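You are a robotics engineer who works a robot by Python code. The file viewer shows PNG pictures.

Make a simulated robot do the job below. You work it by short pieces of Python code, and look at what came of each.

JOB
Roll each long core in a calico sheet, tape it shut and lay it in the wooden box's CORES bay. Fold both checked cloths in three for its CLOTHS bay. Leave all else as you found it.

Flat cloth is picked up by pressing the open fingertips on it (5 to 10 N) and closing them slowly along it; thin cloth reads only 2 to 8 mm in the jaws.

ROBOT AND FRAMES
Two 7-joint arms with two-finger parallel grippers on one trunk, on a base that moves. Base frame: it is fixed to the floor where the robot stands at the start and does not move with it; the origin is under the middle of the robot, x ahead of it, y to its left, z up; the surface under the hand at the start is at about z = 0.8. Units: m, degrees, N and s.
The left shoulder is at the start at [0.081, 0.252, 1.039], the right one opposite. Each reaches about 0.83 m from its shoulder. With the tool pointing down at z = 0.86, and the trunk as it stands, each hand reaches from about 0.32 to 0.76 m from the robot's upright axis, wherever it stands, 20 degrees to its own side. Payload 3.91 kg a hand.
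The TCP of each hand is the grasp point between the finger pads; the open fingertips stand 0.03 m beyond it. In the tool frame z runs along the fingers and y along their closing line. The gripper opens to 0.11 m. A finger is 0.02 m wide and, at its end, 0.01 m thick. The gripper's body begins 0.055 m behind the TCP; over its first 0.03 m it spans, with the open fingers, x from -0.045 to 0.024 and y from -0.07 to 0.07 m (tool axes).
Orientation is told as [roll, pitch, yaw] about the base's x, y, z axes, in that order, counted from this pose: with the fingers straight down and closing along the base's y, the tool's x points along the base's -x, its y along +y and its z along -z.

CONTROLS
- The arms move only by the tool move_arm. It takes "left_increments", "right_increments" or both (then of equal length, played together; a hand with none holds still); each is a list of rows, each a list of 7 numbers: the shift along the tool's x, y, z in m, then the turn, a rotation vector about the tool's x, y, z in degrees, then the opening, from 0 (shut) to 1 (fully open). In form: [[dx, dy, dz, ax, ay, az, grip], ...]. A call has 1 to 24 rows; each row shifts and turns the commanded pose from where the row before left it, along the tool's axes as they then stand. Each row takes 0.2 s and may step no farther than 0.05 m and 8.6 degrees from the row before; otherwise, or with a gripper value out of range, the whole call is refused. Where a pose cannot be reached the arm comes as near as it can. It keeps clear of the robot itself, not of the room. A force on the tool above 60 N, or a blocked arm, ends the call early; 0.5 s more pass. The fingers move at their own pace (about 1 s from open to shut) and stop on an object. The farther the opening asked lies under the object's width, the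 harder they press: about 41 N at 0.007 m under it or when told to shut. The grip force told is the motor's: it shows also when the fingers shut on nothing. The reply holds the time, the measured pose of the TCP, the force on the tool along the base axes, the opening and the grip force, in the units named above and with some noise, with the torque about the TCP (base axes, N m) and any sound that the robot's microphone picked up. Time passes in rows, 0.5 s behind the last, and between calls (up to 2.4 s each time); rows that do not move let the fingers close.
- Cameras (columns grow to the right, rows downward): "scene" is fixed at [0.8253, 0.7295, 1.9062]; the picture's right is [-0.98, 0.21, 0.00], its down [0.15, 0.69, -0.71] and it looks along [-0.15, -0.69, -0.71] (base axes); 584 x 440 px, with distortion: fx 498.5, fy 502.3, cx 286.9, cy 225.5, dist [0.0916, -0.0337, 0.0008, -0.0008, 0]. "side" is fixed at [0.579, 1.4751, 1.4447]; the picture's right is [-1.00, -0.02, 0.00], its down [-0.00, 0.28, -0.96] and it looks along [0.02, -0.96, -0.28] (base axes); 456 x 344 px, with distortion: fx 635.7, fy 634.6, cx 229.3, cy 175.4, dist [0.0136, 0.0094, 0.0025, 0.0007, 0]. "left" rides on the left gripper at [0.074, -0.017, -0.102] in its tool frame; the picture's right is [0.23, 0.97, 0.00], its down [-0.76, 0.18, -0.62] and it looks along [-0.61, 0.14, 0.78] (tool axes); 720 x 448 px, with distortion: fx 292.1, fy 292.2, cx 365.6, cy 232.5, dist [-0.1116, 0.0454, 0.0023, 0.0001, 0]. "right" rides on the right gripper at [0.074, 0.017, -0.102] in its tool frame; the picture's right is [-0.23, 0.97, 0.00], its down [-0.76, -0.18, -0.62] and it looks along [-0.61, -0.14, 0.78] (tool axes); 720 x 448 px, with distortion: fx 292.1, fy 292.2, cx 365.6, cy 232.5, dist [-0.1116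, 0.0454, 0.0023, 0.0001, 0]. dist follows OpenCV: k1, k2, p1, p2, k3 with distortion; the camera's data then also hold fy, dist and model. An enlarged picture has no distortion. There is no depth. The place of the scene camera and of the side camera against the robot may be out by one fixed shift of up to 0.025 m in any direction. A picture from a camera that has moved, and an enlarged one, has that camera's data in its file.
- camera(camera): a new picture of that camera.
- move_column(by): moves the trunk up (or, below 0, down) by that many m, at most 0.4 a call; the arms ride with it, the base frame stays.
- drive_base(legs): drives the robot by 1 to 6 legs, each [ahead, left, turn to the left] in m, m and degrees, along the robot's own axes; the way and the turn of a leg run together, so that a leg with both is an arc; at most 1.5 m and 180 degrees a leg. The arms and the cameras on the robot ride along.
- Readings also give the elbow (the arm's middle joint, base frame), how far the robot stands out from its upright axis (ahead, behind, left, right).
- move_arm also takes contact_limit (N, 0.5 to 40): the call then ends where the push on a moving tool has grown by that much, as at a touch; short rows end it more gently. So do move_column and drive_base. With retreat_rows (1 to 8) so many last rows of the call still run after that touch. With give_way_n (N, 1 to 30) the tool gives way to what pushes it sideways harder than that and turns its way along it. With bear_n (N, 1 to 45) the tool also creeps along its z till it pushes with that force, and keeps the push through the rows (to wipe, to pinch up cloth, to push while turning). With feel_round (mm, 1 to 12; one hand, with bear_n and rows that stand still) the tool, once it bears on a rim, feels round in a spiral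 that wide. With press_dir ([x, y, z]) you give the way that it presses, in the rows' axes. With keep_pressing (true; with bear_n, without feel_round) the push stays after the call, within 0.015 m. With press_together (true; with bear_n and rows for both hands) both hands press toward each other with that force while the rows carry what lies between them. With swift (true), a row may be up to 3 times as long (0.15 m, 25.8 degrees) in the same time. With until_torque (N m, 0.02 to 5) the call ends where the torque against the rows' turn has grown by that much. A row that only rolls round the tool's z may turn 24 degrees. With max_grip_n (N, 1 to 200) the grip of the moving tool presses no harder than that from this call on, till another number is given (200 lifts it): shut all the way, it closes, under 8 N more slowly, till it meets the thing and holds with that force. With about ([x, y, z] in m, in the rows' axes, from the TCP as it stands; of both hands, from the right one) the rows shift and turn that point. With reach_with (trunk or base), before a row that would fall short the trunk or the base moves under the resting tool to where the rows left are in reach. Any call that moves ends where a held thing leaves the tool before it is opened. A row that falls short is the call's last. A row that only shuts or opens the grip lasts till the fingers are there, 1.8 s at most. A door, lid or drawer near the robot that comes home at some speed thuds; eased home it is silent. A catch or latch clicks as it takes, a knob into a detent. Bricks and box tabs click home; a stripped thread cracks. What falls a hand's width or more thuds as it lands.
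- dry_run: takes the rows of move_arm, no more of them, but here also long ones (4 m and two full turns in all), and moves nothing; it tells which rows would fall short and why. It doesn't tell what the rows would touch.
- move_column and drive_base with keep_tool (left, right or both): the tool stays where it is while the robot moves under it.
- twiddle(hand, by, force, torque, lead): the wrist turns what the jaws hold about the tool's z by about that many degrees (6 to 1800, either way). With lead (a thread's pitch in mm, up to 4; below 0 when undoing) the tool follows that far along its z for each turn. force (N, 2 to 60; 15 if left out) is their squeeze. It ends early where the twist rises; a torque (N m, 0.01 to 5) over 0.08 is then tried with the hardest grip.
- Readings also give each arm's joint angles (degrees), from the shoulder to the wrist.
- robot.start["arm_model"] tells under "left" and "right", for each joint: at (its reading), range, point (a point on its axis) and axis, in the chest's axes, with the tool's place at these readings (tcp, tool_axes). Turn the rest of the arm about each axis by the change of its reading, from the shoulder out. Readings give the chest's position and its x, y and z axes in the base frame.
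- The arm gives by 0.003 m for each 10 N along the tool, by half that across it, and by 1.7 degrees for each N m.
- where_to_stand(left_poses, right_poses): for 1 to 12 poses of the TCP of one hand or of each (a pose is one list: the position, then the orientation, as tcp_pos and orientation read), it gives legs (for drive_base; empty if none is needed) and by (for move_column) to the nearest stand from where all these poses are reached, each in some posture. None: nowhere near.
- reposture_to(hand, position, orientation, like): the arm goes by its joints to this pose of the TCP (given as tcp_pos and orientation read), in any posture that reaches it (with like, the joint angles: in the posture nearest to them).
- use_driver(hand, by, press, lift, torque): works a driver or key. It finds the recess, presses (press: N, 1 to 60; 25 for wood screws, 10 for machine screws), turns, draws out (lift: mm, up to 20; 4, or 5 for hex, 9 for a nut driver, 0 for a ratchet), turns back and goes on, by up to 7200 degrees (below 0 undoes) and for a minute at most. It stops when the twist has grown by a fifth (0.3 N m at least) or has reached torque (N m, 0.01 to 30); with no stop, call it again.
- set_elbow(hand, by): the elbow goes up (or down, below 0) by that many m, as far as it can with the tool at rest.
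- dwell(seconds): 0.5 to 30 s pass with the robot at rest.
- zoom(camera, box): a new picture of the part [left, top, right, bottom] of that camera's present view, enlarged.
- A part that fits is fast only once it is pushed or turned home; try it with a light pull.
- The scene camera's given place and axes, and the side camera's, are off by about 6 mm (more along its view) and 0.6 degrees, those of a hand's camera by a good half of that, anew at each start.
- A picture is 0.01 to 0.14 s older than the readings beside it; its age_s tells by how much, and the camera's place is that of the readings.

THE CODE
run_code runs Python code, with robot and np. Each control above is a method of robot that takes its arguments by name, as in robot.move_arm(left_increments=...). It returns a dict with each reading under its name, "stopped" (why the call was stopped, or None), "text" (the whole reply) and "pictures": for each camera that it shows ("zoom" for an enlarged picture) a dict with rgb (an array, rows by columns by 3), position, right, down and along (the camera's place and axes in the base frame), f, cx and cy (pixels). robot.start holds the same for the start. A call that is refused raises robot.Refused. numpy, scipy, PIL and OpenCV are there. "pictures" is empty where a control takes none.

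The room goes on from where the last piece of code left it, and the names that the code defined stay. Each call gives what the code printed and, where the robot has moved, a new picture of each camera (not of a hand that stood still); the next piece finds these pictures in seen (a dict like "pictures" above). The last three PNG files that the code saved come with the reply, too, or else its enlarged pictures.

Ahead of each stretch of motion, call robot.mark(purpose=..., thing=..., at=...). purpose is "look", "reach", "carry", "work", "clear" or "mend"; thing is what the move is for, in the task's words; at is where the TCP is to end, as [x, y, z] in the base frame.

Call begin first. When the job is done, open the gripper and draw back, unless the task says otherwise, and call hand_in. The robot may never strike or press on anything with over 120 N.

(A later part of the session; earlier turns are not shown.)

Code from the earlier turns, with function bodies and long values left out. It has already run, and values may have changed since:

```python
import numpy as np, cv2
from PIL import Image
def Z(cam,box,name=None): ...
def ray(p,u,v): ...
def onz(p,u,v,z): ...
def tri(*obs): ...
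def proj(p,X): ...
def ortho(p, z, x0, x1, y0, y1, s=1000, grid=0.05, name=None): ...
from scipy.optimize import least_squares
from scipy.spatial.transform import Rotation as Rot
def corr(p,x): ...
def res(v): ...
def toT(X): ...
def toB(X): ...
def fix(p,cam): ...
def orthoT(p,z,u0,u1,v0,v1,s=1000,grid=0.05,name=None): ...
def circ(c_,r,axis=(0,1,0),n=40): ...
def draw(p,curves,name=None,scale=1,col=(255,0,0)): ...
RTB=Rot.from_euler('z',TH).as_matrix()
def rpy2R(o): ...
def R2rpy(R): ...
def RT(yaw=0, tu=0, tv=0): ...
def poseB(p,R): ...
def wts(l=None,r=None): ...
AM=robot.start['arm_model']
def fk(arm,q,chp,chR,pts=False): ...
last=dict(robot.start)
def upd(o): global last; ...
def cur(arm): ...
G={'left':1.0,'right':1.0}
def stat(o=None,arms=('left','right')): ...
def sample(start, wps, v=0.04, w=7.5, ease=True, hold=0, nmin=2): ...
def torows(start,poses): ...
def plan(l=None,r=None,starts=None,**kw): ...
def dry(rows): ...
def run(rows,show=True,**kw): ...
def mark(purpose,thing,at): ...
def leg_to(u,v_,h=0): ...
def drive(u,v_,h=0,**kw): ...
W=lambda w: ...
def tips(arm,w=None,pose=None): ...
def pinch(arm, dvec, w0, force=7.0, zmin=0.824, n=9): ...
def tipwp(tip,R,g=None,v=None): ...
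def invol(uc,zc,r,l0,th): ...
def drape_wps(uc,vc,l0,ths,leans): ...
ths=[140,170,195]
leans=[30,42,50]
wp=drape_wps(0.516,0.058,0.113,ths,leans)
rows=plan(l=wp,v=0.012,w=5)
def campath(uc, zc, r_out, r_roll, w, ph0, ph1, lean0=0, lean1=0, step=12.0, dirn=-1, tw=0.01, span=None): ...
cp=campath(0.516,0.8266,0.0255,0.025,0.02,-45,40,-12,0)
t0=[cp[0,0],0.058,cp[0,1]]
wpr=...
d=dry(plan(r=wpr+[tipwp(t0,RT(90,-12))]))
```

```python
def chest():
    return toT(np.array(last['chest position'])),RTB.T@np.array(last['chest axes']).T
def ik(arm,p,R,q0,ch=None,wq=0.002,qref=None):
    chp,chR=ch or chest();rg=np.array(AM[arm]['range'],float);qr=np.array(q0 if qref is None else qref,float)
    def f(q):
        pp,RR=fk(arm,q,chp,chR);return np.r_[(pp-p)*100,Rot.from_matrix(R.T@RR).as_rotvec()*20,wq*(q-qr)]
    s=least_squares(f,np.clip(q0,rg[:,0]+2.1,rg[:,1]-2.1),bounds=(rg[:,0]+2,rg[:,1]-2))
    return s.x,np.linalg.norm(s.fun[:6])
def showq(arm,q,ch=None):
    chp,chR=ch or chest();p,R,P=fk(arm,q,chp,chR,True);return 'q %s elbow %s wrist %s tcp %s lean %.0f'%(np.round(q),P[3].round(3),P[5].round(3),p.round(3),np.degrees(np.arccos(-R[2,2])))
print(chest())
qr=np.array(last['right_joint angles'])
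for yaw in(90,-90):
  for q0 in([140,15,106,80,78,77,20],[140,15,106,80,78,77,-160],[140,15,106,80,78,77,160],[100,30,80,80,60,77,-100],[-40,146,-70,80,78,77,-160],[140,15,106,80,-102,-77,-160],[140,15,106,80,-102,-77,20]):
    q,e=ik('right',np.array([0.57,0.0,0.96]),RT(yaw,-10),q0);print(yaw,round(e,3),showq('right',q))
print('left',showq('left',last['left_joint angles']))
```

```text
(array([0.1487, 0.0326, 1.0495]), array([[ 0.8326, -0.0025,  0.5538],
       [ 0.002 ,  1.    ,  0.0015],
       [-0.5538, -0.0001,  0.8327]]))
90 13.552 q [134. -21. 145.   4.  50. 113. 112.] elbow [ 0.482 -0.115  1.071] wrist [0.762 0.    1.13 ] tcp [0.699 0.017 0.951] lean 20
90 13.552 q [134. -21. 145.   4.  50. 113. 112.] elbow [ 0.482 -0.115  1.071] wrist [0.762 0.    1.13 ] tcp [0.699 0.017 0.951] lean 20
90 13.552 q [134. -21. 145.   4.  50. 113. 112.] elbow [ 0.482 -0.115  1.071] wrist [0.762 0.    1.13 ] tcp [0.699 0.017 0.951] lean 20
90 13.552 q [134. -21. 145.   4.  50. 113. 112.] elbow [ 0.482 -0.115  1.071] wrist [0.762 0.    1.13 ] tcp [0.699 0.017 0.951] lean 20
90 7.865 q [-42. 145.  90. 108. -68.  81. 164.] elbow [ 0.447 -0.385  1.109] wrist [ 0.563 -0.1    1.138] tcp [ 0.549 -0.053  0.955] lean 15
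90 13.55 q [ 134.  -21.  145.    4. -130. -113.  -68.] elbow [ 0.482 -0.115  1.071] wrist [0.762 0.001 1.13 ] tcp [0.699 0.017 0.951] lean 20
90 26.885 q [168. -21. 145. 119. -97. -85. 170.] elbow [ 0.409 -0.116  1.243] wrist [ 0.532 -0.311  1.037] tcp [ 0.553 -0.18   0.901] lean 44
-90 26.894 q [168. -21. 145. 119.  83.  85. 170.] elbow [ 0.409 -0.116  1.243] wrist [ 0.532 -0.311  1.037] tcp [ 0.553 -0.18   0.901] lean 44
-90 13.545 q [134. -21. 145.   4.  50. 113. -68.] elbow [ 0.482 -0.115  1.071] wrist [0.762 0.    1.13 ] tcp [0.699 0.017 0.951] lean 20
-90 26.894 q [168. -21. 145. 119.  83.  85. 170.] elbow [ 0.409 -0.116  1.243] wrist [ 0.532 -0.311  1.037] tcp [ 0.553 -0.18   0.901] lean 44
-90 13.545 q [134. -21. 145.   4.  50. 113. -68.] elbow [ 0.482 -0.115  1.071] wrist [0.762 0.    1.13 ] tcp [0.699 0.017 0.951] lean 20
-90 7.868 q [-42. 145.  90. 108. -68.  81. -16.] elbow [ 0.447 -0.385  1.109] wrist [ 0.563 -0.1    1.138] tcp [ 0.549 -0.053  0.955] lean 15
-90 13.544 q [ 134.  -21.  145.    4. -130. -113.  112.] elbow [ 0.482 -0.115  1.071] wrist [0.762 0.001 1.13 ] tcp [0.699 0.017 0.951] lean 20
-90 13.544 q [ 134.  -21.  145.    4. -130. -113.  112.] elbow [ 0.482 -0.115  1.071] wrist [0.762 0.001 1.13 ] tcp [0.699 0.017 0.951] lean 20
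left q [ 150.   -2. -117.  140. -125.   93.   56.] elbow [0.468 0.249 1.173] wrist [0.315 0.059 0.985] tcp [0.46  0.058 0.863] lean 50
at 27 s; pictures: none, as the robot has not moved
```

```python
for yaw in(90,-90):
  for q0 in([140,15,-106,80,-78,77,-20],[140,15,-106,80,-78,77,-160],[140,15,-106,80,-78,77,160],[110,30,-80,80,-60,77,-100],[90,10,-60,100,-50,100,-100]):
    q,e=ik('right',np.array([0.57,0.0,0.96]),RT(yaw,-10),q0);print(yaw,round(e,3),showq('right',q))
print(showq('right',qr))
```

```text
90 0.002 q [ 168.    4. -133.   88.  -30.   71.  141.] elbow [ 0.419 -0.222  1.257] wrist [ 0.603 -0.     1.147] tcp [ 0.57 -0.    0.96] lean 10
90 6.027 q [ 120.   14.  -66.   98.  -83.  113. -170.] elbow [ 0.495 -0.274  1.028] wrist [0.558 0.002 1.15 ] tcp [0.536 0.006 0.961] lean 7
90 0.0 q [144.  16. -99.  88. -60.  91. 160.] elbow [ 0.475 -0.281  1.151] wrist [ 0.603 -0.     1.147] tcp [0.57 0.   0.96] lean 10
90 6.027 q [ 120.   14.  -66.   98.  -83.  113. -170.] elbow [ 0.495 -0.274  1.028] wrist [0.558 0.002 1.15 ] tcp [0.536 0.006 0.961] lean 7
90 6.027 q [ 120.   14.  -66.   98.  -83.  113. -170.] elbow [ 0.495 -0.274  1.028] wrist [0.558 0.002 1.15 ] tcp [0.536 0.006 0.961] lean 7
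-90 0.0 q [144.  16. -99.  88. -60.  91. -20.] elbow [ 0.475 -0.281  1.151] wrist [ 0.603 -0.     1.147] tcp [0.57 0.   0.96] lean 10
-90 0.002 q [ 166.    6. -130.   88.  -33.   72.  -37.] elbow [ 0.425 -0.23   1.25 ] wrist [ 0.603 -0.     1.147] tcp [ 0.57 -0.    0.96] lean 10
-90 0.003 q [139.  16. -92.  88. 115. -96. 163.] elbow [ 0.482 -0.283  1.126] wrist [0.603 0.    1.147] tcp [0.57 0.   0.96] lean 10
-90 0.001 q [142.  16. -96.  88. -62.  93. -18.] elbow [ 0.478 -0.282  1.141] wrist [ 0.603 -0.     1.147] tcp [ 0.57 -0.    0.96] lean 10
-90 0.001 q [126.  15. -74.  88. -78. 109. -13.] elbow [ 0.495 -0.276  1.06 ] wrist [ 0.603 -0.     1.147] tcp [ 0.57 -0.    0.96] lean 10
code21:11: RuntimeWarning: invalid value encountered in arccos
  chp,chR=ch or chest();p,R,P=fk(arm,q,chp,chR,True);return 'q %s elbow %s wrist %s tcp %s lean %.0f'%(np.round(q),P[3].round(3),P[5].round(3),p.round(3),np.degrees(np.arccos(-R[2,2])))
q [  39.  108.   18.  110.  -65.  104. -154.] elbow [ 0.186 -0.533  1.152] wrist [ 0.463 -0.429  1.238] tcp [ 0.464 -0.43   1.048] lean nan
at 27 s; pictures: none, as the robot has not moved
```

```python
wpr=[([0.55,-0.20,1.01],RT(-50,-5),W(0.05)),tipwp(np.array(t0)+[0.012,-0.01,0.075],RT(-90,-12),W(0.02)),tipwp(np.array(t0)+[0.008,0,0.04],RT(-90,-12),W(0.02),0.02)]
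d=dry(plan(r=wpr+[tipwp(t0,RT(-90,-12))]))
ph=np.array([0.575,-0.01,0.96])
qh,e=ik('right',ph,RT(-90,-12),[140,16,-96,88,-62,93,-18]);print(e)
for s in np.linspace(0,1,9): print(showq('right',qr+(qh-qr)*s))
q=qh
for x in cp[::3]:
    w_=tipwp([x[0],0.058,x[1]],RT(-90,x[2]));q,e=ik('right',w_[0],w_[1],q);print(round(e,3),showq('right',q))
```

```text
dry 18 rows: right hand would fall short: row 10, 11, 12, 13, 14, 15 (row 10: joint 2 at its end (1 is at the shoulder); short by 0.009 m and 1.0 degrees; another posture of the arm reaches the last pose; with reach_with the robot looks for a place from which the rows are in reach)
5.158822322922297e-05
q [  39.  108.   18.  110.  -65.  104. -154.] elbow [ 0.186 -0.533  1.152] wrist [ 0.463 -0.429  1.238] tcp [ 0.464 -0.43   1.048] lean nan
q [  51.   97.    3.  108.  -65.  102. -137.] elbow [ 0.183 -0.55   1.086] wrist [ 0.467 -0.483  1.188] tcp [ 0.47  -0.44   1.003] lean 13
q [  64.   85.  -11.  105.  -64.  101. -121.] elbow [ 0.209 -0.55   1.025] wrist [ 0.493 -0.497  1.132] tcp [ 0.494 -0.415  0.961] lean 25
q [  77.   74.  -25.  102.  -64.  100. -104.] elbow [ 0.258 -0.535  0.981] wrist [ 0.539 -0.468  1.089] tcp [ 0.528 -0.36   0.933] lean 35
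q [ 90.  62. -39.  99. -63.  99. -87.] elbow [ 0.321 -0.505  0.963] wrist [ 0.591 -0.4    1.071] tcp [ 0.56  -0.283  0.925] lean 40
q [103.  51. -53.  96. -63.  98. -70.] elbow [ 0.386 -0.463  0.974] wrist [ 0.631 -0.307  1.078] tcp [ 0.579 -0.197  0.931] lean 39
q [116.  40. -67.  93. -63.  97. -54.] elbow [ 0.439 -0.41   1.011] wrist [ 0.647 -0.201  1.102] tcp [ 0.583 -0.116  0.944] lean 34
q [128.  28. -81.  90. -62.  96. -37.] elbow [ 0.472 -0.35   1.068] wrist [ 0.639 -0.098  1.128] tcp [ 0.578 -0.051  0.954] lean 24
q [141.  17. -96.  87. -62.  95. -20.] elbow [ 0.479 -0.287  1.134] wrist [ 0.615 -0.01   1.146] tcp [ 0.575 -0.01   0.96 ] lean 12
0.0 q [ 133.    7. -100.   84.  -68.   86.  -15.] elbow [ 0.496 -0.231  1.09 ] wrist [0.599 0.058 1.056] tcp [0.56  0.058 0.87 ] lean 12
0.0 q [136.   9. -99.  93. -69.  83.  -9.] elbow [ 0.493 -0.241  1.103] wrist [0.561 0.058 1.065] tcp [0.529 0.058 0.878] lean 10
0.0 q [137.  10. -99. 101. -71.  81.  -1.] elbow [ 0.491 -0.246  1.113] wrist [0.521 0.058 1.069] tcp [0.498 0.058 0.881] lean 7
0.0 q [139.  10. -99. 109. -73.  79.   6.] elbow [ 0.488 -0.246  1.123] wrist [0.482 0.058 1.072] tcp [0.466 0.058 0.883] lean 5
0.0 q [141.   9. -99. 116. -75.  77.  13.] elbow [ 0.486 -0.241  1.133] wrist [0.442 0.058 1.073] tcp [0.434 0.058 0.883] lean 2
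0.0 q [142.   7. -99. 122. -78.  75.  21.] elbow [ 0.484 -0.23   1.14 ] wrist [0.403 0.058 1.066] tcp [0.402 0.058 0.876] lean nan
at 27 s; pictures: scene, side
```

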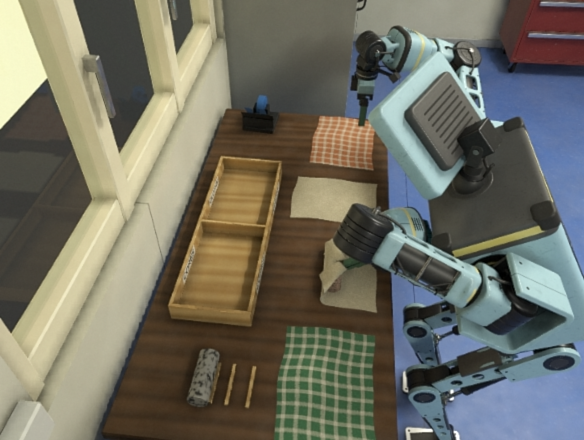

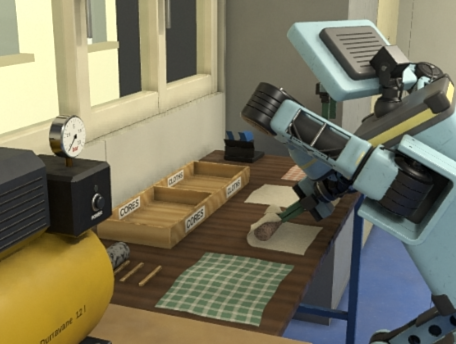

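```python
mark('reach','calico sheet on the core',[0.56,0.058,0.87])
pb=poseB(ph,RT(-90,-12))
o=upd(robot.reposture_to(hand='right',position=pb[:3],orientation=pb[3:],like=[float(x) for x in qh]));stat(o)
wpr=[tipwp(np.array(t0)+[0.008,-0.015,0.065],RT(-90,-12),W(0.03)),tipwp(np.array(t0)+[0.005,0,0.035],RT(-90,-12),W(0.02),0.02)]
rows=plan(r=wpr,v=0.02)
d=dry(rows)
if not o['stopped'] and 'every row' in d['text']:
    o=run(rows)
    z1=Z('side',[215,185,325,268],'a.png')
```

```text
left pT [0.4608 0.0581 0.8639] rpyT [-50.1   0.   89.7] F [1.1 0.3 0.6] Tq [-0.01  0.16 -0.03] w 0.0021 gf 15.9 q [150.1, -1.6, -117.0, 140.0, -125.1, 92.4, 56.2]
right pT [ 0.575  -0.01    0.9598] rpyT [-12.2  -0.1 -90. ] F [-0.3  0.1 -0.3] Tq [-0.02 -0.03  0.01] w 0.11 gf 0.0 q [139.1, 17.0, -92.9, 86.6, -63.9, 96.8, -19.3]
t 31.9 base T [0.0838 0.0355] 0.2 trunk [-0.3, 0.215]
dry 7 rows: every row is in reach
right pT [0.5646 0.0582 0.9046] rpyT [-11.8   0.  -90. ] F [-0.2  0.2 -0.2] Tq [-0.02 -0.02  0.02] w 0.0194 gf 0.1 q [134.6, 7.1, -95.7, 82.5, -67.2, 90.4, -15.6]
t 34.1 base T [0.0838 0.0355] 0.2 trunk [-0.3, 0.215]
TEXT: ["right joints allow a turn about the tool's z of: [220.0, -160.0]"]
at 34 s; pictures: scene, right, side, a.png
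```

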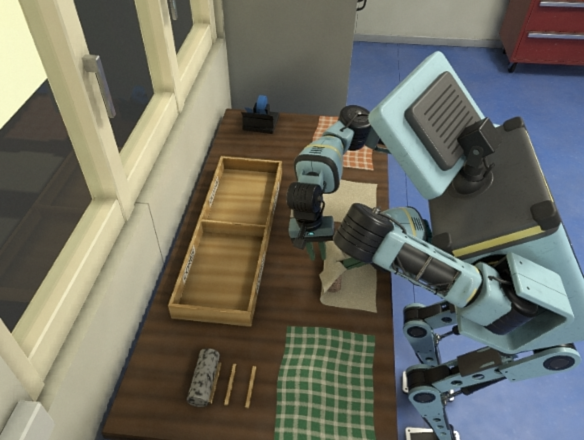

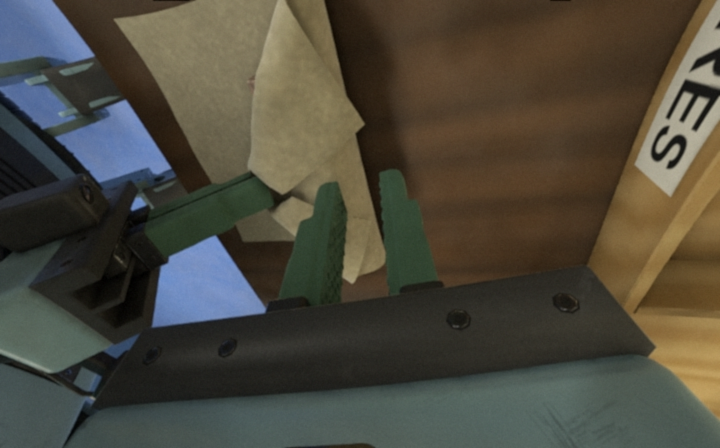

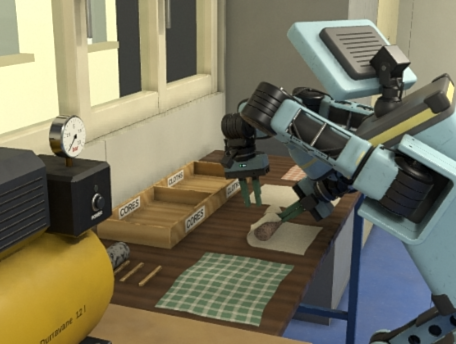

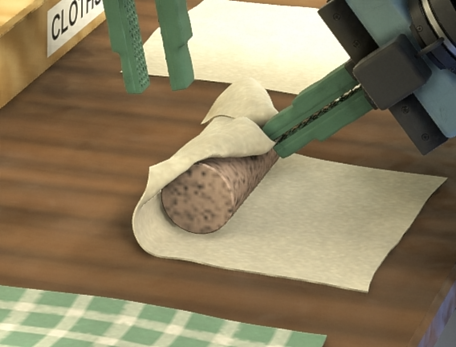

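```python
def cam(c): return robot.camera(camera=c)['pictures'][c]
cs=tips('left')+tips('right')+[circ([0.516,0.12,0.8266],0.024)]
draw(fix(z1,'side'),cs,'a.png',scale=2)
zr=Z('right',[200,40,440,260])
draw(zr,cs+[np.array([[0.534,0.12,0.845],[0.534,0.0,0.845]]),np.array([[0.534,0.058,0.845]])],'b.png',scale=1.5)
```

```text
at 34 s; pictures: a.png, b.png
```

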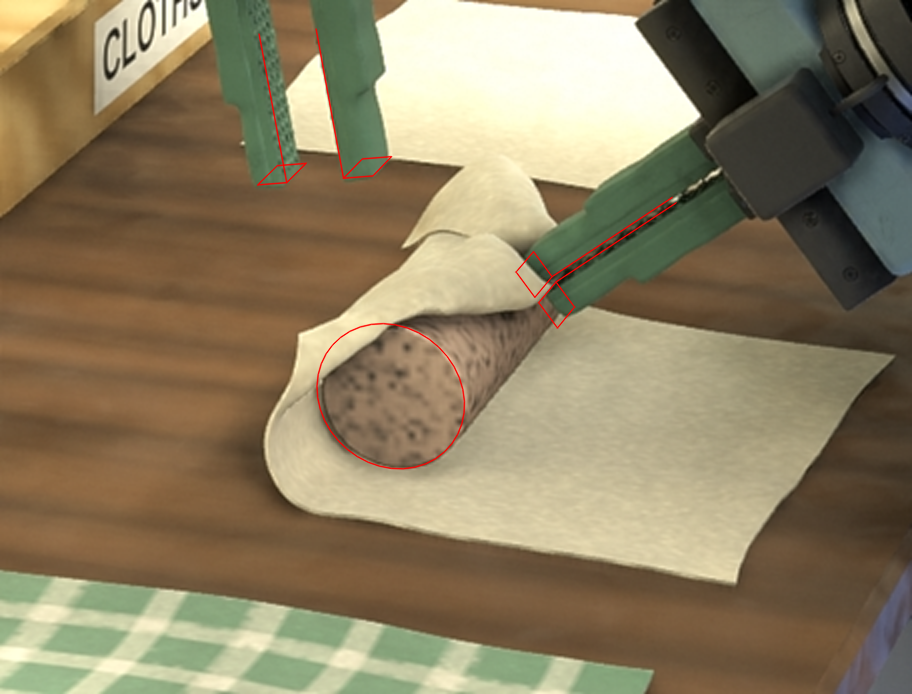

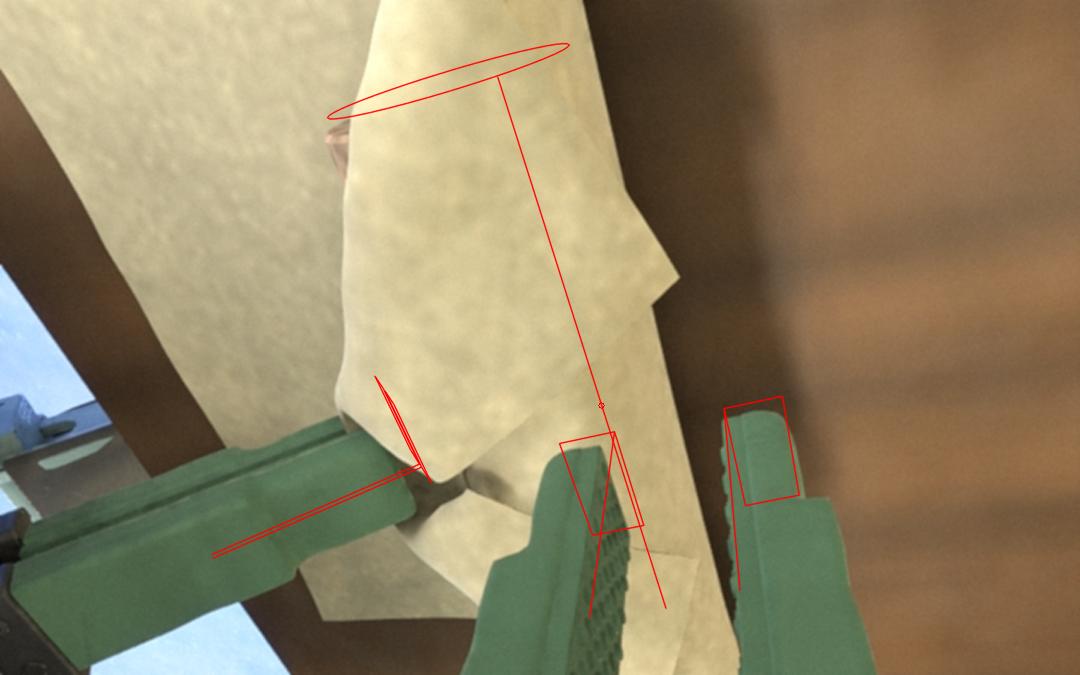

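```python
mark('work','calico sheet on the core',[0.558,0.058,0.87])
tt=np.array(t0)+[-0.003,0,0]
rows=plan(r=[tipwp(tt+[0.003,0,0.012],RT(-90,-12)),tipwp(tt+[-0.0015,0,-0.005],RT(-90,-12),None,0.003)],v=0.005,ease=False)
o=run(rows,contact_limit=4.0)
p,R=cur('right');print('tip',p+0.03*R[:,2],t0)
z1=Z('side',[215,185,325,268],'a.png')
```

```text
STOPPED: stopped in row 10 (right hand): the force on the tool changed by as much as was asked; the commanded pose now lies on the row's line, as far along as the tool got
right pT [0.5576 0.0575 0.8724] rpyT [-11.8   0.  -90. ] F [0.2 0.2 1.1] Tq [ 0.01 -0.03 -0.01] w 0.0194 gf 0.1 q [131.8, 7.7, -97.4, 85.1, -69.8, 87.4, -14.2]
t 36.7 base T [0.0837 0.0354] 0.2 trunk [-0.3, 0.214]
TEXT: ["right joints allow a turn about the tool's z of: [210.0, -160.0]", "stopped in row 10 (right hand): the force on the tool changed by as much as was asked; the commanded pose now lies on the row's line, as far along as the tool got"]
tip [0.5515 0.0575 0.843 ] [np.float64(0.553594174934933), 0.058, np.float64(0.8404729891039018)]
at 37 s; pictures: scene, right, side, a.png
```

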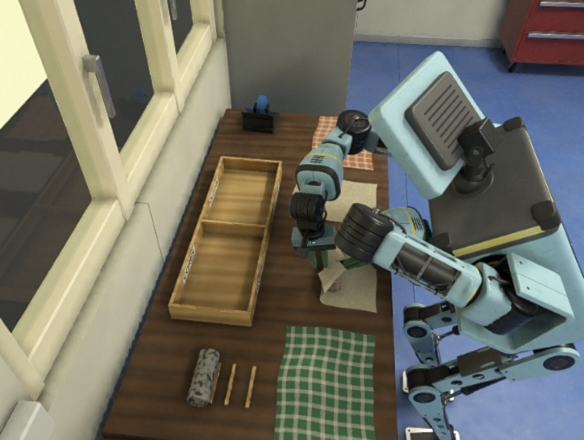

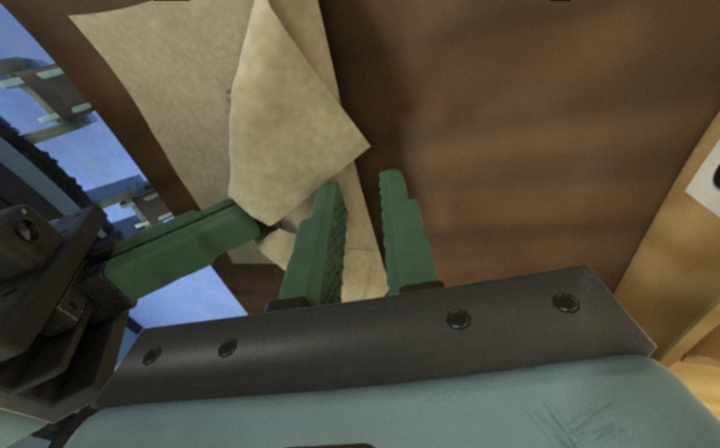

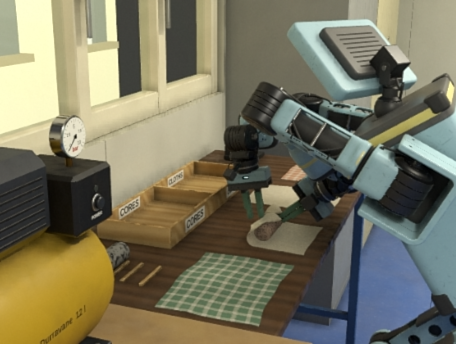

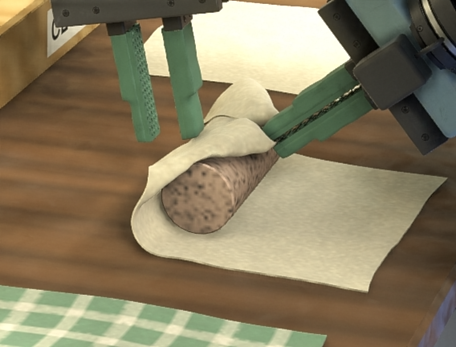

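```python
o=run({'right':[[0,0,0,0,0,0,G['right']]]*3},bear_n=4.0,keep_pressing=True)
mark('clear','calico sheet',[0.45,0.25,0.95])
p,R=cur('left');tp=p+0.03*R[:,2]
wl=[tipwp(tp+[-0.003,0,0],RT(90,50),W(0.016),0.003),tipwp(tp+[-0.02,0,-0.002],RT(90,42),W(0.028),0.01),tipwp(tp+[-0.05,0.005,0.003],RT(90,30),W(0.03),0.015),([0.42,0.09,0.92],RT(90,20),W(0.035)),([0.45,0.27,0.96],RT(90,8),W(0.05))]
rows=plan(l=wl,v=0.035)
d=dry(rows)
if 'every row' in d['text']:
    o=run(rows);stat(None,('right',))
    z1=Z('side',[215,185,325,268],'a.png');z2=Z('scene',[295,225,395,315],'b.png');Image.fromarray(cam('right')['rgb']).save('c.png')
```

```text
right pT [0.558  0.0576 0.8719] rpyT [-11.8   0.1 -90. ] F [0.6 0.2 3.4] Tq [0.02 0.02 0.  ] w 0.0194 gf 0.1 q [131.8, 7.7, -97.4, 85.0, -69.8, 87.3, -14.3]
t 37.5 base T [0.0838 0.0355] 0.2 trunk [-0.3, 0.214]
TEXT: ["right joints allow a turn about the tool's z of: [210.0, -160.0]"]
dry 13 rows: left hand would fall short: row 5, 6, 7, 8, 9, 10, 11, 12, 13 (row 5: the arm would meet the robot's body; short by 0.005 m and 3.0 degrees; another posture of the arm reaches the last pose; with reach_with the robot looks for a place from which the rows are in reach)
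at 37 s; pictures: scene, side
```

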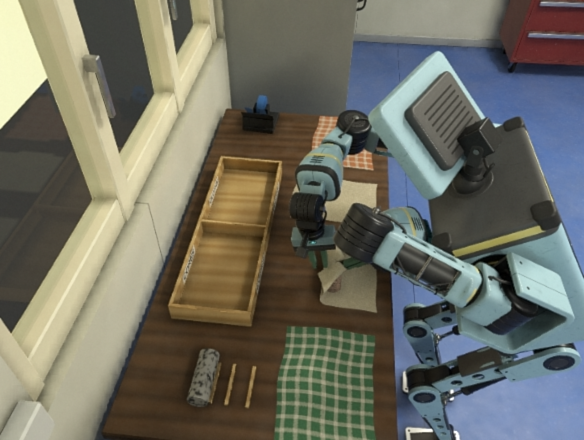

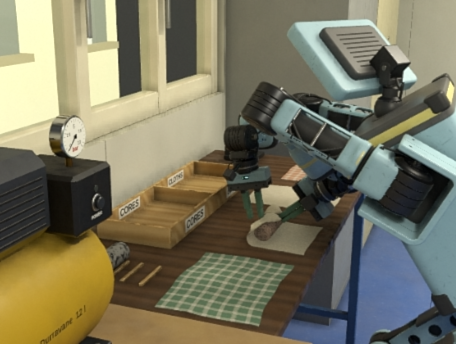

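```python
opts=[[tipwp(tp+[-0.003,0,0],RT(90,50),W(0.016),0.003),tipwp(tp+[-0.016,0,-0.004],RT(90,47),W(0.028),0.008),tipwp(tp+[-0.03,0.02,-0.008],RT(90,41),W(0.03),0.015),tipwp([0.455,0.17,0.85],RT(90,28),W(0.035),0.03),([0.47,0.28,0.94],RT(90,10),W(0.05))],
[tipwp(tp+[-0.003,0,0],RT(90,50),W(0.016),0.003),tipwp(tp+[-0.012,0,-0.004],RT(90,47),W(0.028),0.008),tipwp(tp+[-0.02,0.02,-0.008],RT(90,41),W(0.03),0.015),tipwp([0.465,0.17,0.85],RT(90,25),W(0.035),0.03),([0.48,0.28,0.94],RT(90,5),W(0.05))]]
for wl in opts:
    rows=plan(l=wl,v=0.035);d=dry(rows)
    if 'every row' in d['text']:
        o=run(rows);stat(None,('right',))
        z1=Z('side',[215,185,325,268],'a.png');z2=Z('scene',[295,225,395,315],'b.png');Image.fromarray(cam('right')['rgb']).save('c.png')
        break
```

```text
dry 12 rows: left hand would fall short: row 5, 6, 7, 8, 9, 10, 11, 12 (row 5: joint 4 at its end (1 is at the shoulder); short by 0.009 m and 2.0 degrees; another posture of the arm reaches the last pose; with reach_with the robot looks for a place from which the rows are in reach)
dry 12 rows: left hand would fall short: row 5, 6, 7, 8, 9, 10, 11, 12 (row 5: joint 4 at its end (1 is at the shoulder); short by 0.008 m and 1.0 degrees; another posture of the arm reaches the last pose; with reach_with the robot looks for a place from which the rows are in reach)
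at 37 s; pictures: scene, side
```

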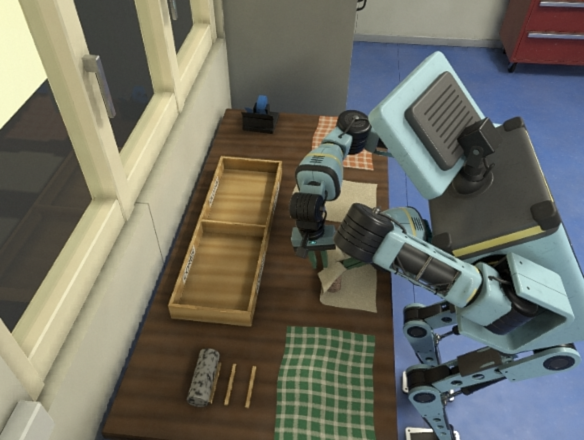

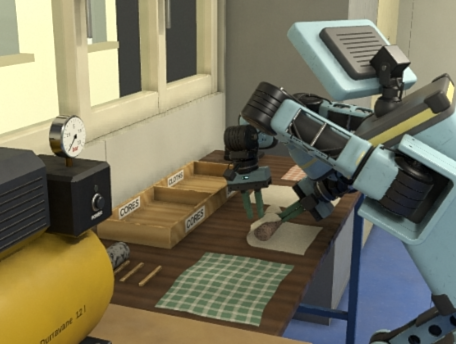

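```python
opts=[[tipwp(tp+[-0.003,0,0],RT(90,50),W(0.016),0.003),tipwp(tp+[-0.014,0,-0.004],RT(90,45),W(0.028),0.008),tipwp([0.461,0.10,0.84],RT(90,31,9),W(0.03),0.02),tipwp([0.465,0.16,0.86],RT(90,16,9),W(0.035),0.03),([0.49,0.29,0.94],RT(90,2),W(0.05))],
[tipwp(tp+[-0.003,0,0],RT(90,50),W(0.016),0.003),tipwp(tp+[-0.012,0,-0.004],RT(90,44),W(0.028),0.008),tipwp([0.463,0.10,0.84],RT(90,27,12),W(0.03),0.02),tipwp([0.468,0.16,0.86],RT(90,12,12),W(0.035),0.03),([0.50,0.29,0.94],RT(90,0),W(0.05))]]
for wl in opts:
    rows=plan(l=wl,v=0.035);d=dry(rows)
    if 'every row' in d['text']:
        o=run(rows);stat(None,('right',))
        z1=Z('side',[215,185,325,268],'a.png');z2=Z('scene',[295,225,395,315],'b.png');Image.fromarray(cam('right')['rgb']).save('c.png')
        break
```

```text
dry 12 rows: every row is in reach
left pT [0.4898 0.2903 0.9401] rpyT [-2.1  0.3 89.8] F [0.1 0.  0. ] Tq [0.01 0.   0.  ] w 0.0484 gf 0.1 q [152.7, 60.7, -105.0, 128.9, -74.4, 88.4, -24.0]
t 40.4 base T [0.0837 0.0354] 0.2 trunk [-0.3, 0.214]
TEXT: ["left joints allow a turn about the tool's z of: [150.0, -200.0]"]
right pT [0.5574 0.0577 0.8718] rpyT [-11.8   0.1 -90. ] F [1.3 0.5 3.4] Tq [ 0.02 -0.    0.  ] w 0.0192 gf 0.1 q [131.8, 7.7, -97.3, 85.1, -69.8, 87.3, -14.2]
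t 40.4 base T [0.0837 0.0354] 0.2 trunk [-0.3, 0.214]
at 40 s; pictures: scene, left, side, a.png, b.png, c.png
```

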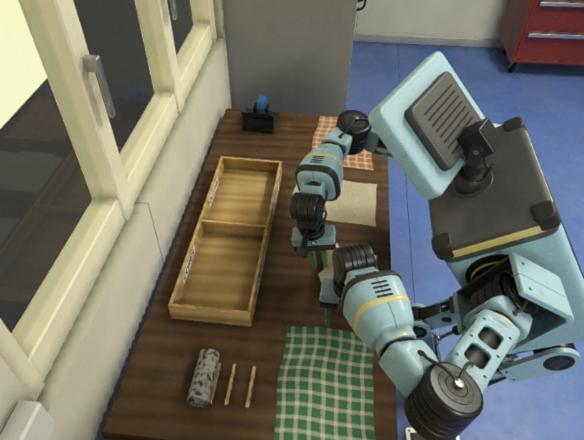

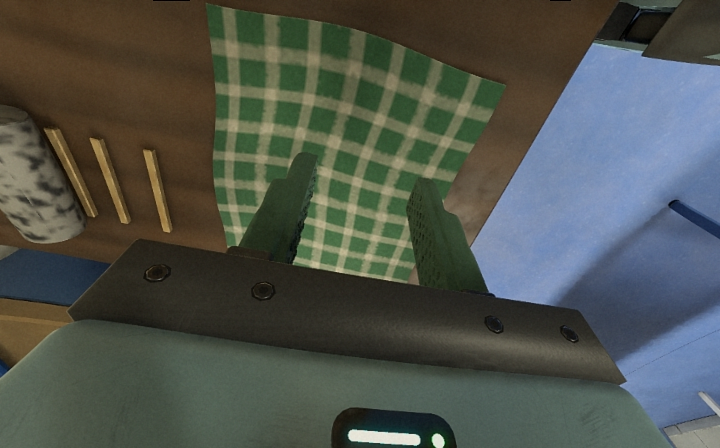

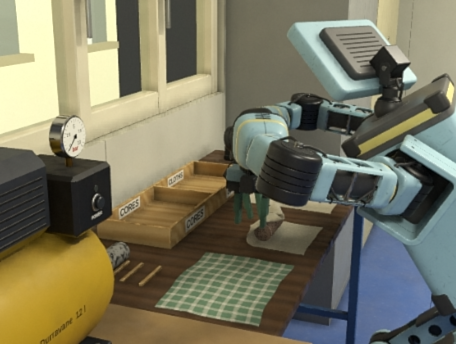

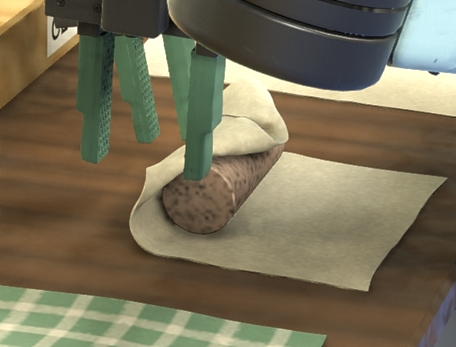

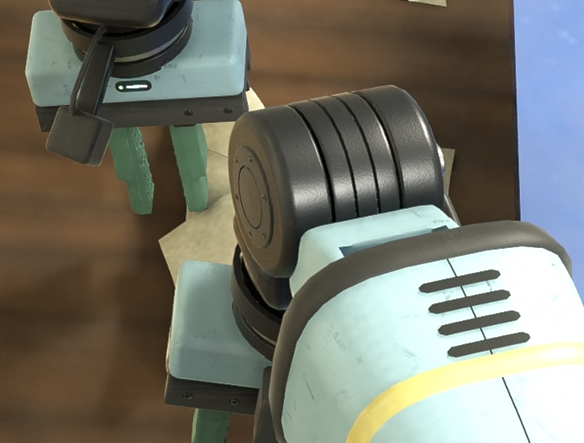

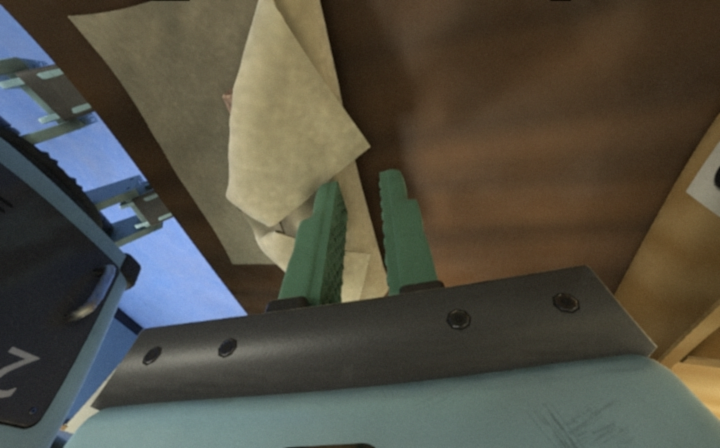

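```python
def rollrows(arm,cp,yaw,vc):
    ps=[tipwp([x[0],vc,x[1]],RT(yaw,x[2]),G[arm]) for x in cp]
    return torows(ps[0],ps[1:])
cp=campath(0.516,0.8266,0.0265,0.025,0.0195,-46,38,-12,0,step=9,tw=0.0085)
print(cp[:,3:].round(3).tolist())
rr=rollrows('right',cp,-90,0.058)
dry({'right':rr})
mark('work','core in the calico sheet',[cp[-1,0],0.058,cp[-1,1]+0.03])
o=run({'right':rr[:11]},bear_n=5.0,keep_pressing=True)
p,R=cur('right');print('tip',p+0.03*R[:,2],cp[11])
z1=Z('side',[215,185,325,268],'a.png')
```

```text
[[0.0, 0.516, -46.0], [8.5, 0.512, -37.5], [17.5, 0.508, -28.5], [26.0, 0.505, -20.0], [34.5, 0.501, -11.5], [43.0, 0.497, -8.973], [52.0, 0.493, -8.243], [60.5, 0.49, -3.878], [69.0, 0.486, 4.622], [77.5, 0.482, 13.122], [86.5, 0.478, -21.102], [95.0, 0.475, -12.602], [103.5, 0.471, -4.562], [112.0, 0.467, -3.872], [121.0, 0.463, -3.142], [129.5, 0.459, 3.52], [138.0, 0.456, 12.02], [146.5, 0.452, 20.52], [155.5, 0.448, 29.52], [164.0, 0.444, 38.02]]
dry 19 rows: every row is in reach
right pT [0.4711 0.0577 0.8823] rpyT [ -4.9   0.2 -89.9] F [-0.2 -0.8  5.4] Tq [-0.02 -0.08 -0.01] w 0.0194 gf 0.0 q [136.1, 10.4, -96.5, 107.9, -74.6, 81.7, 5.5]
t 43.1 base T [0.0837 0.0354] 0.2 trunk [-0.3, 0.214]
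TEXT: ["right joints allow a turn about the tool's z of: [190.0, -180.0]"]
tip [0.4685 0.0578 0.8524] [  0.4706   0.8533  -5.0488  95.       0.4745 -12.6022]
at 43 s; pictures: scene, right, side, a.png
```

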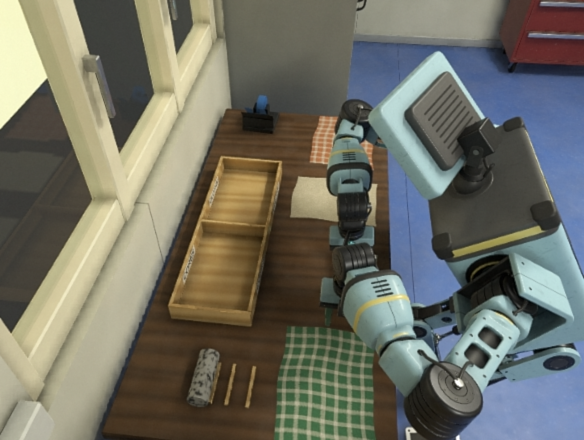

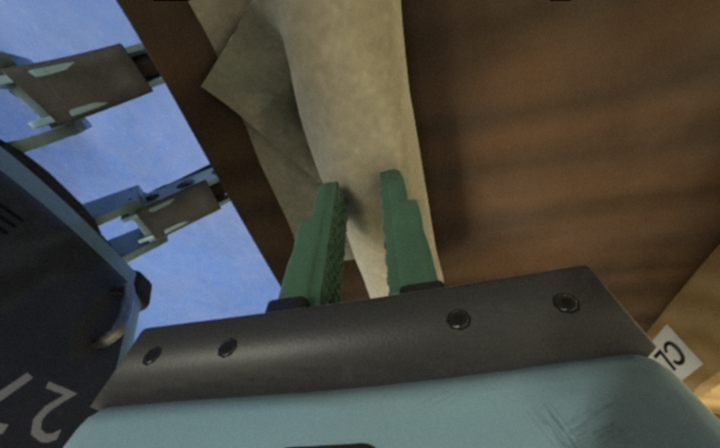

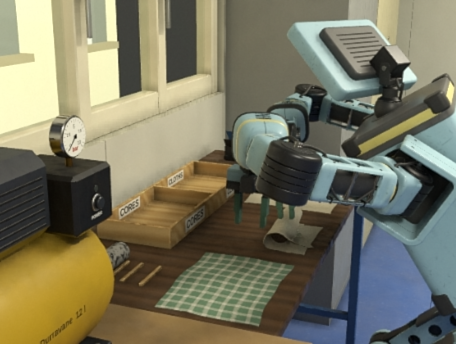

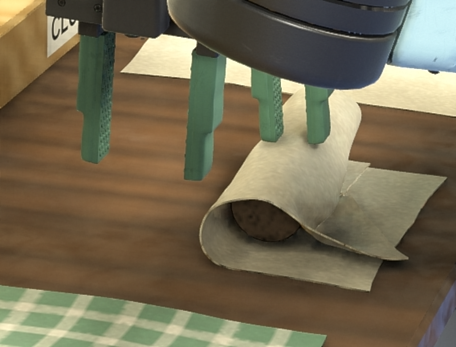

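```python
o=run({'right':rr[11:]},bear_n=5.0,keep_pressing=True)
p,R=cur('right');print('tip',p+0.03*R[:,2],cp[-1])
z1=Z('side',[255,195,345,263],'a.png')
draw(fix(z1,'side'),tips('right')+[circ([0.444,0.12,0.8266],0.024)],'b.png',scale=2)
```

```text
right pT [0.4071 0.0579 0.879 ] rpyT [  0.2   0.2 -90.1] F [-0.9 -0.4  0.5] Tq [ 0.04 -0.04  0.  ] w 0.0194 gf 0.0 q [138.7, 8.0, -96.2, 121.0, -79.4, 78.9, 21.4]
t 45.2 base T [0.0838 0.0355] 0.2 trunk [-0.3, 0.214]
TEXT: ["right joints allow a turn about the tool's z of: [160.0, -190.0]"]
tip [0.4072 0.058  0.849 ] [  0.4099   0.8475   0.     164.       0.4444  38.0197]
at 45 s; pictures: scene, right, side, a.png, b.png
```

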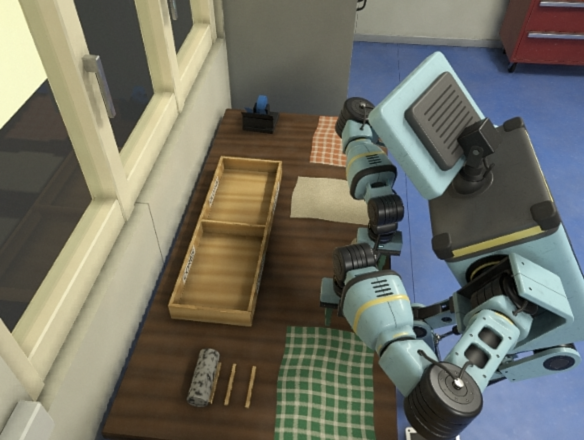

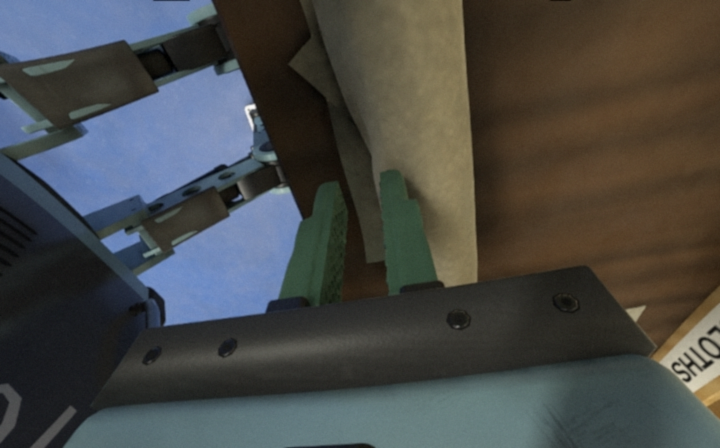

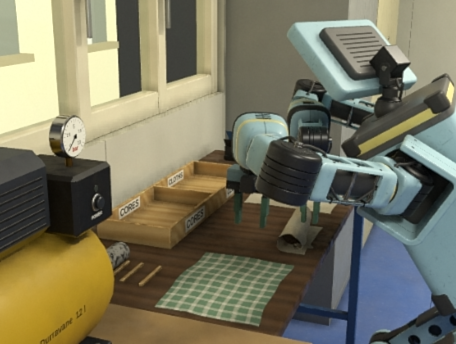

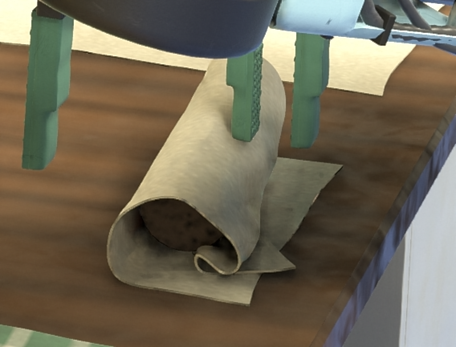

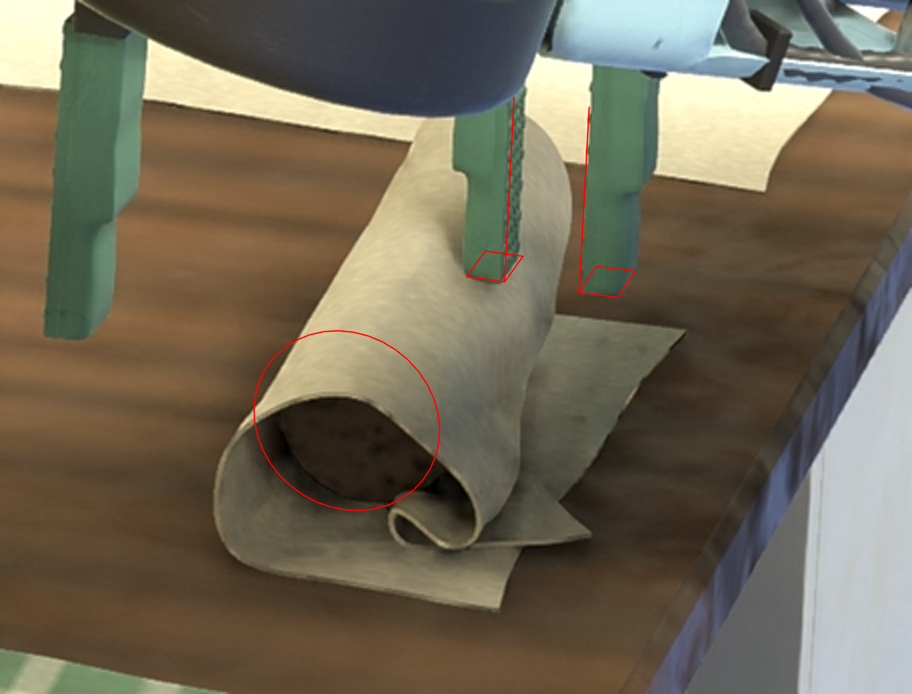

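```python
def silh(p,uv,r,zc,side):
    # u of a cylinder (axis along v, height zc) whose outline passes through pixel uv; side=+1: outline on the +u side
    o_,d_=ray(p,*uv);o_=toT(o_);d_=toT(d_);n=np.array([-d_[2],d_[0]]);n/=np.linalg.norm(n)
    if n[0]*side<0:n=-n
    uc=o_[0]+(-r-n[1]*(zc-o_[2]))/n[0]
    t=((uc-o_[0])*d_[0]+(zc-o_[2])*d_[2])/(d_[0]**2+d_[2]**2);return round(uc,4),round(o_[1]+t*d_[1],3)
Rp=seen['right']
for uv in[(464,5),(469,100),(474,180),(477,270)]: print('far',silh(Rp,uv,0.027,0.829,1))
for uv in[(313,5),(335,85),(362,135),(375,190)]: print('near',silh(Rp,uv,0.027,0.829,-1))
draw(Rp,tips('right')+[circ([0.438,v_,0.829],0.027) for v_ in(0.12,0.06,0.0)],'a.png',scale=2)
```

```text
far (np.float64(0.4382), np.float64(0.126))
far (np.float64(0.4387), np.float64(0.088))
far (np.float64(0.4402), np.float64(0.044))
far (np.float64(0.4422), np.float64(-0.03))
near (np.float64(0.4308), np.float64(0.14))
near (np.float64(0.4307), np.float64(0.108))
near (np.float64(0.4374), np.float64(0.081))
near (np.float64(0.437), np.float64(0.047))
at 45 s; pictures: a.png
```

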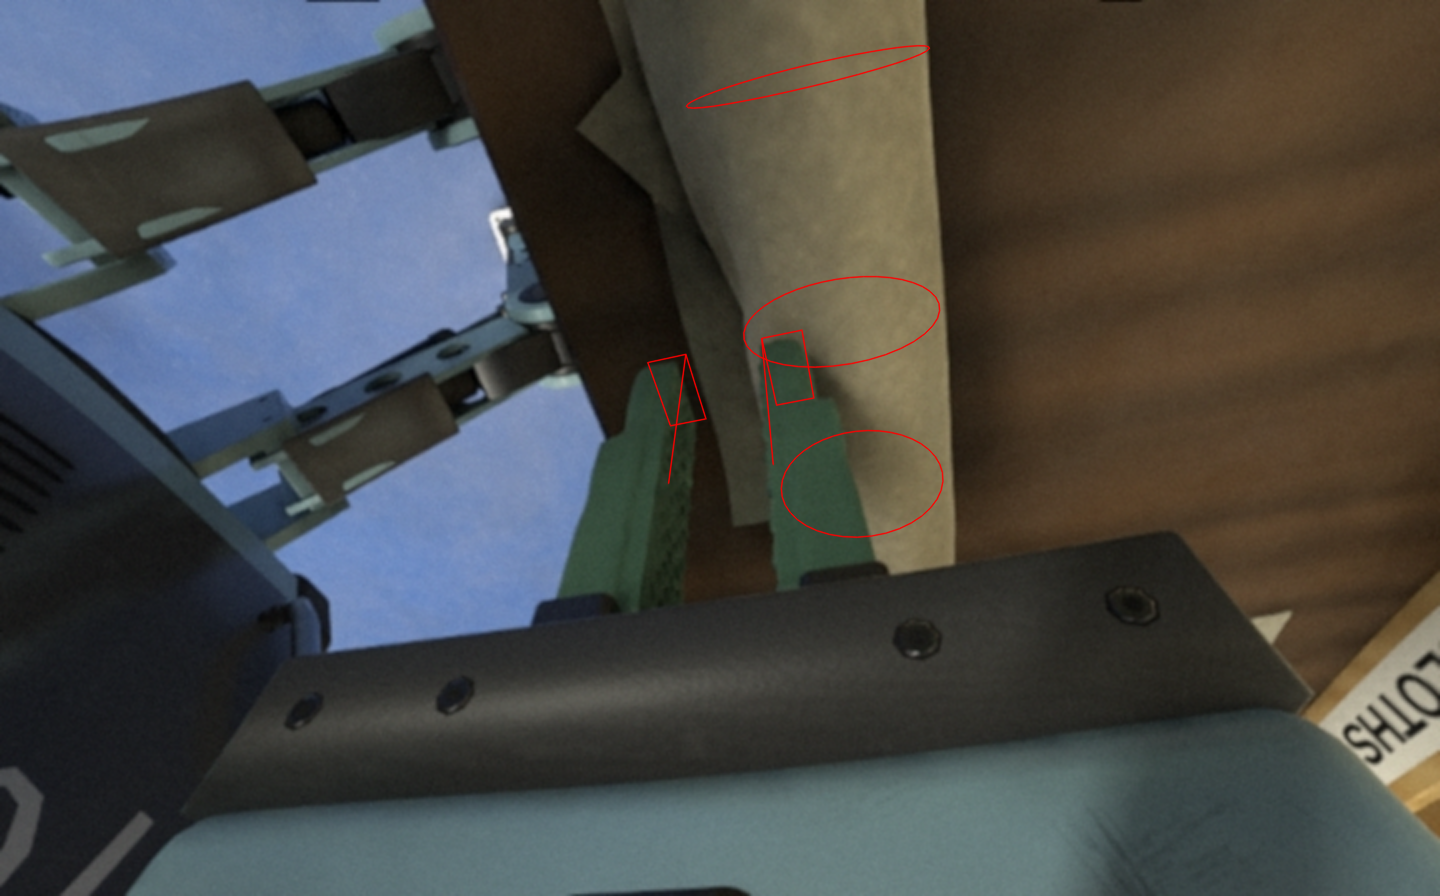

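```python
mark('reach','rolled core',[0.446,0.058,0.851])
Rg=RT(-90,-17);cR=np.array([0.439,0.058,0.8285])
rows=plan(r=[tipwp([0.407,0.058,0.866],RT(-90,-2),W(0.022),0.012),tipwp([0.432,0.058,0.872],RT(-90,-12),W(0.06),0.015),tipwp(cR-0.035*Rg[:,2],Rg,W(0.076),0.015)],hold=1)
d=dry(rows)
o=run(rows)
Rp=o['pictures']['right']
draw(Rp,tips('right')+[circ([0.438,v_,0.829],0.027) for v_ in(0.12,0.06,0.0)],'a.png',scale=2)
z1=Z('side',[255,195,345,263],'b.png')
```

```text
dry 7 rows: every row is in reach
right pT [0.4582 0.058  0.889 ] rpyT [-17.2  -0.2 -90. ] F [-0.7  0.2 -0.1] Tq [-0.02 -0.08  0.03] w 0.0757 gf 0.0 q [131.7, 10.4, -93.0, 102.7, -65.4, 86.5, 1.0]
t 47.0 base T [0.0838 0.0355] 0.2 trunk [-0.3, 0.214]
TEXT: ["right joints allow a turn about the tool's z of: [200.0, -180.0]"]
Traceback (most recent call last):
  File "code33", line 7, in <module>
    Rp=o['pictures']['right']
       ~~~~~~~~~~~~~^^^^^^^^^
KeyError: 'right'
at 47 s; pictures: scene, right, side
```

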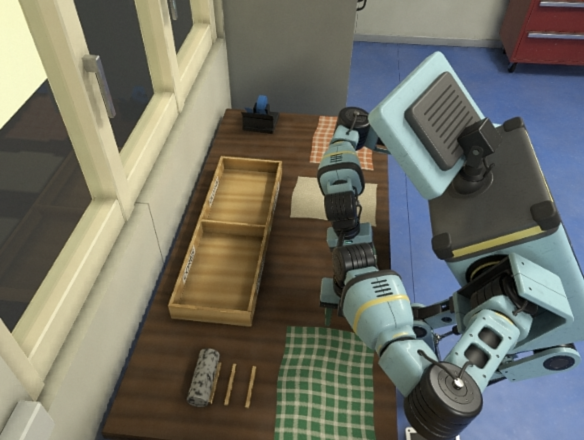

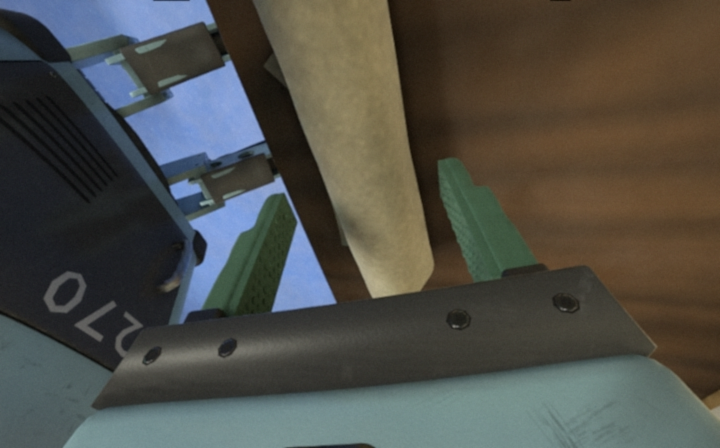

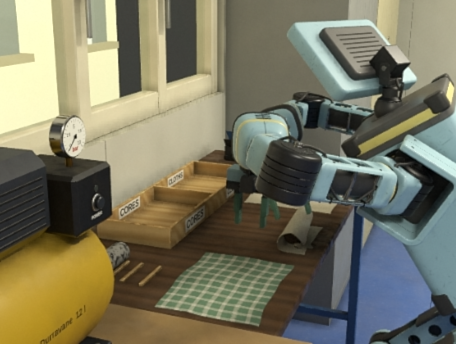

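```python
Rp=seen['right']
draw(Rp,tips('right')+[circ([0.438,v_,0.829],0.027) for v_ in(0.12,0.06,0.0)],'a.png',scale=2)
z1=Z('side',[255,195,345,263],'b.png')
```

```text
at 47 s; pictures: a.png, b.png
```

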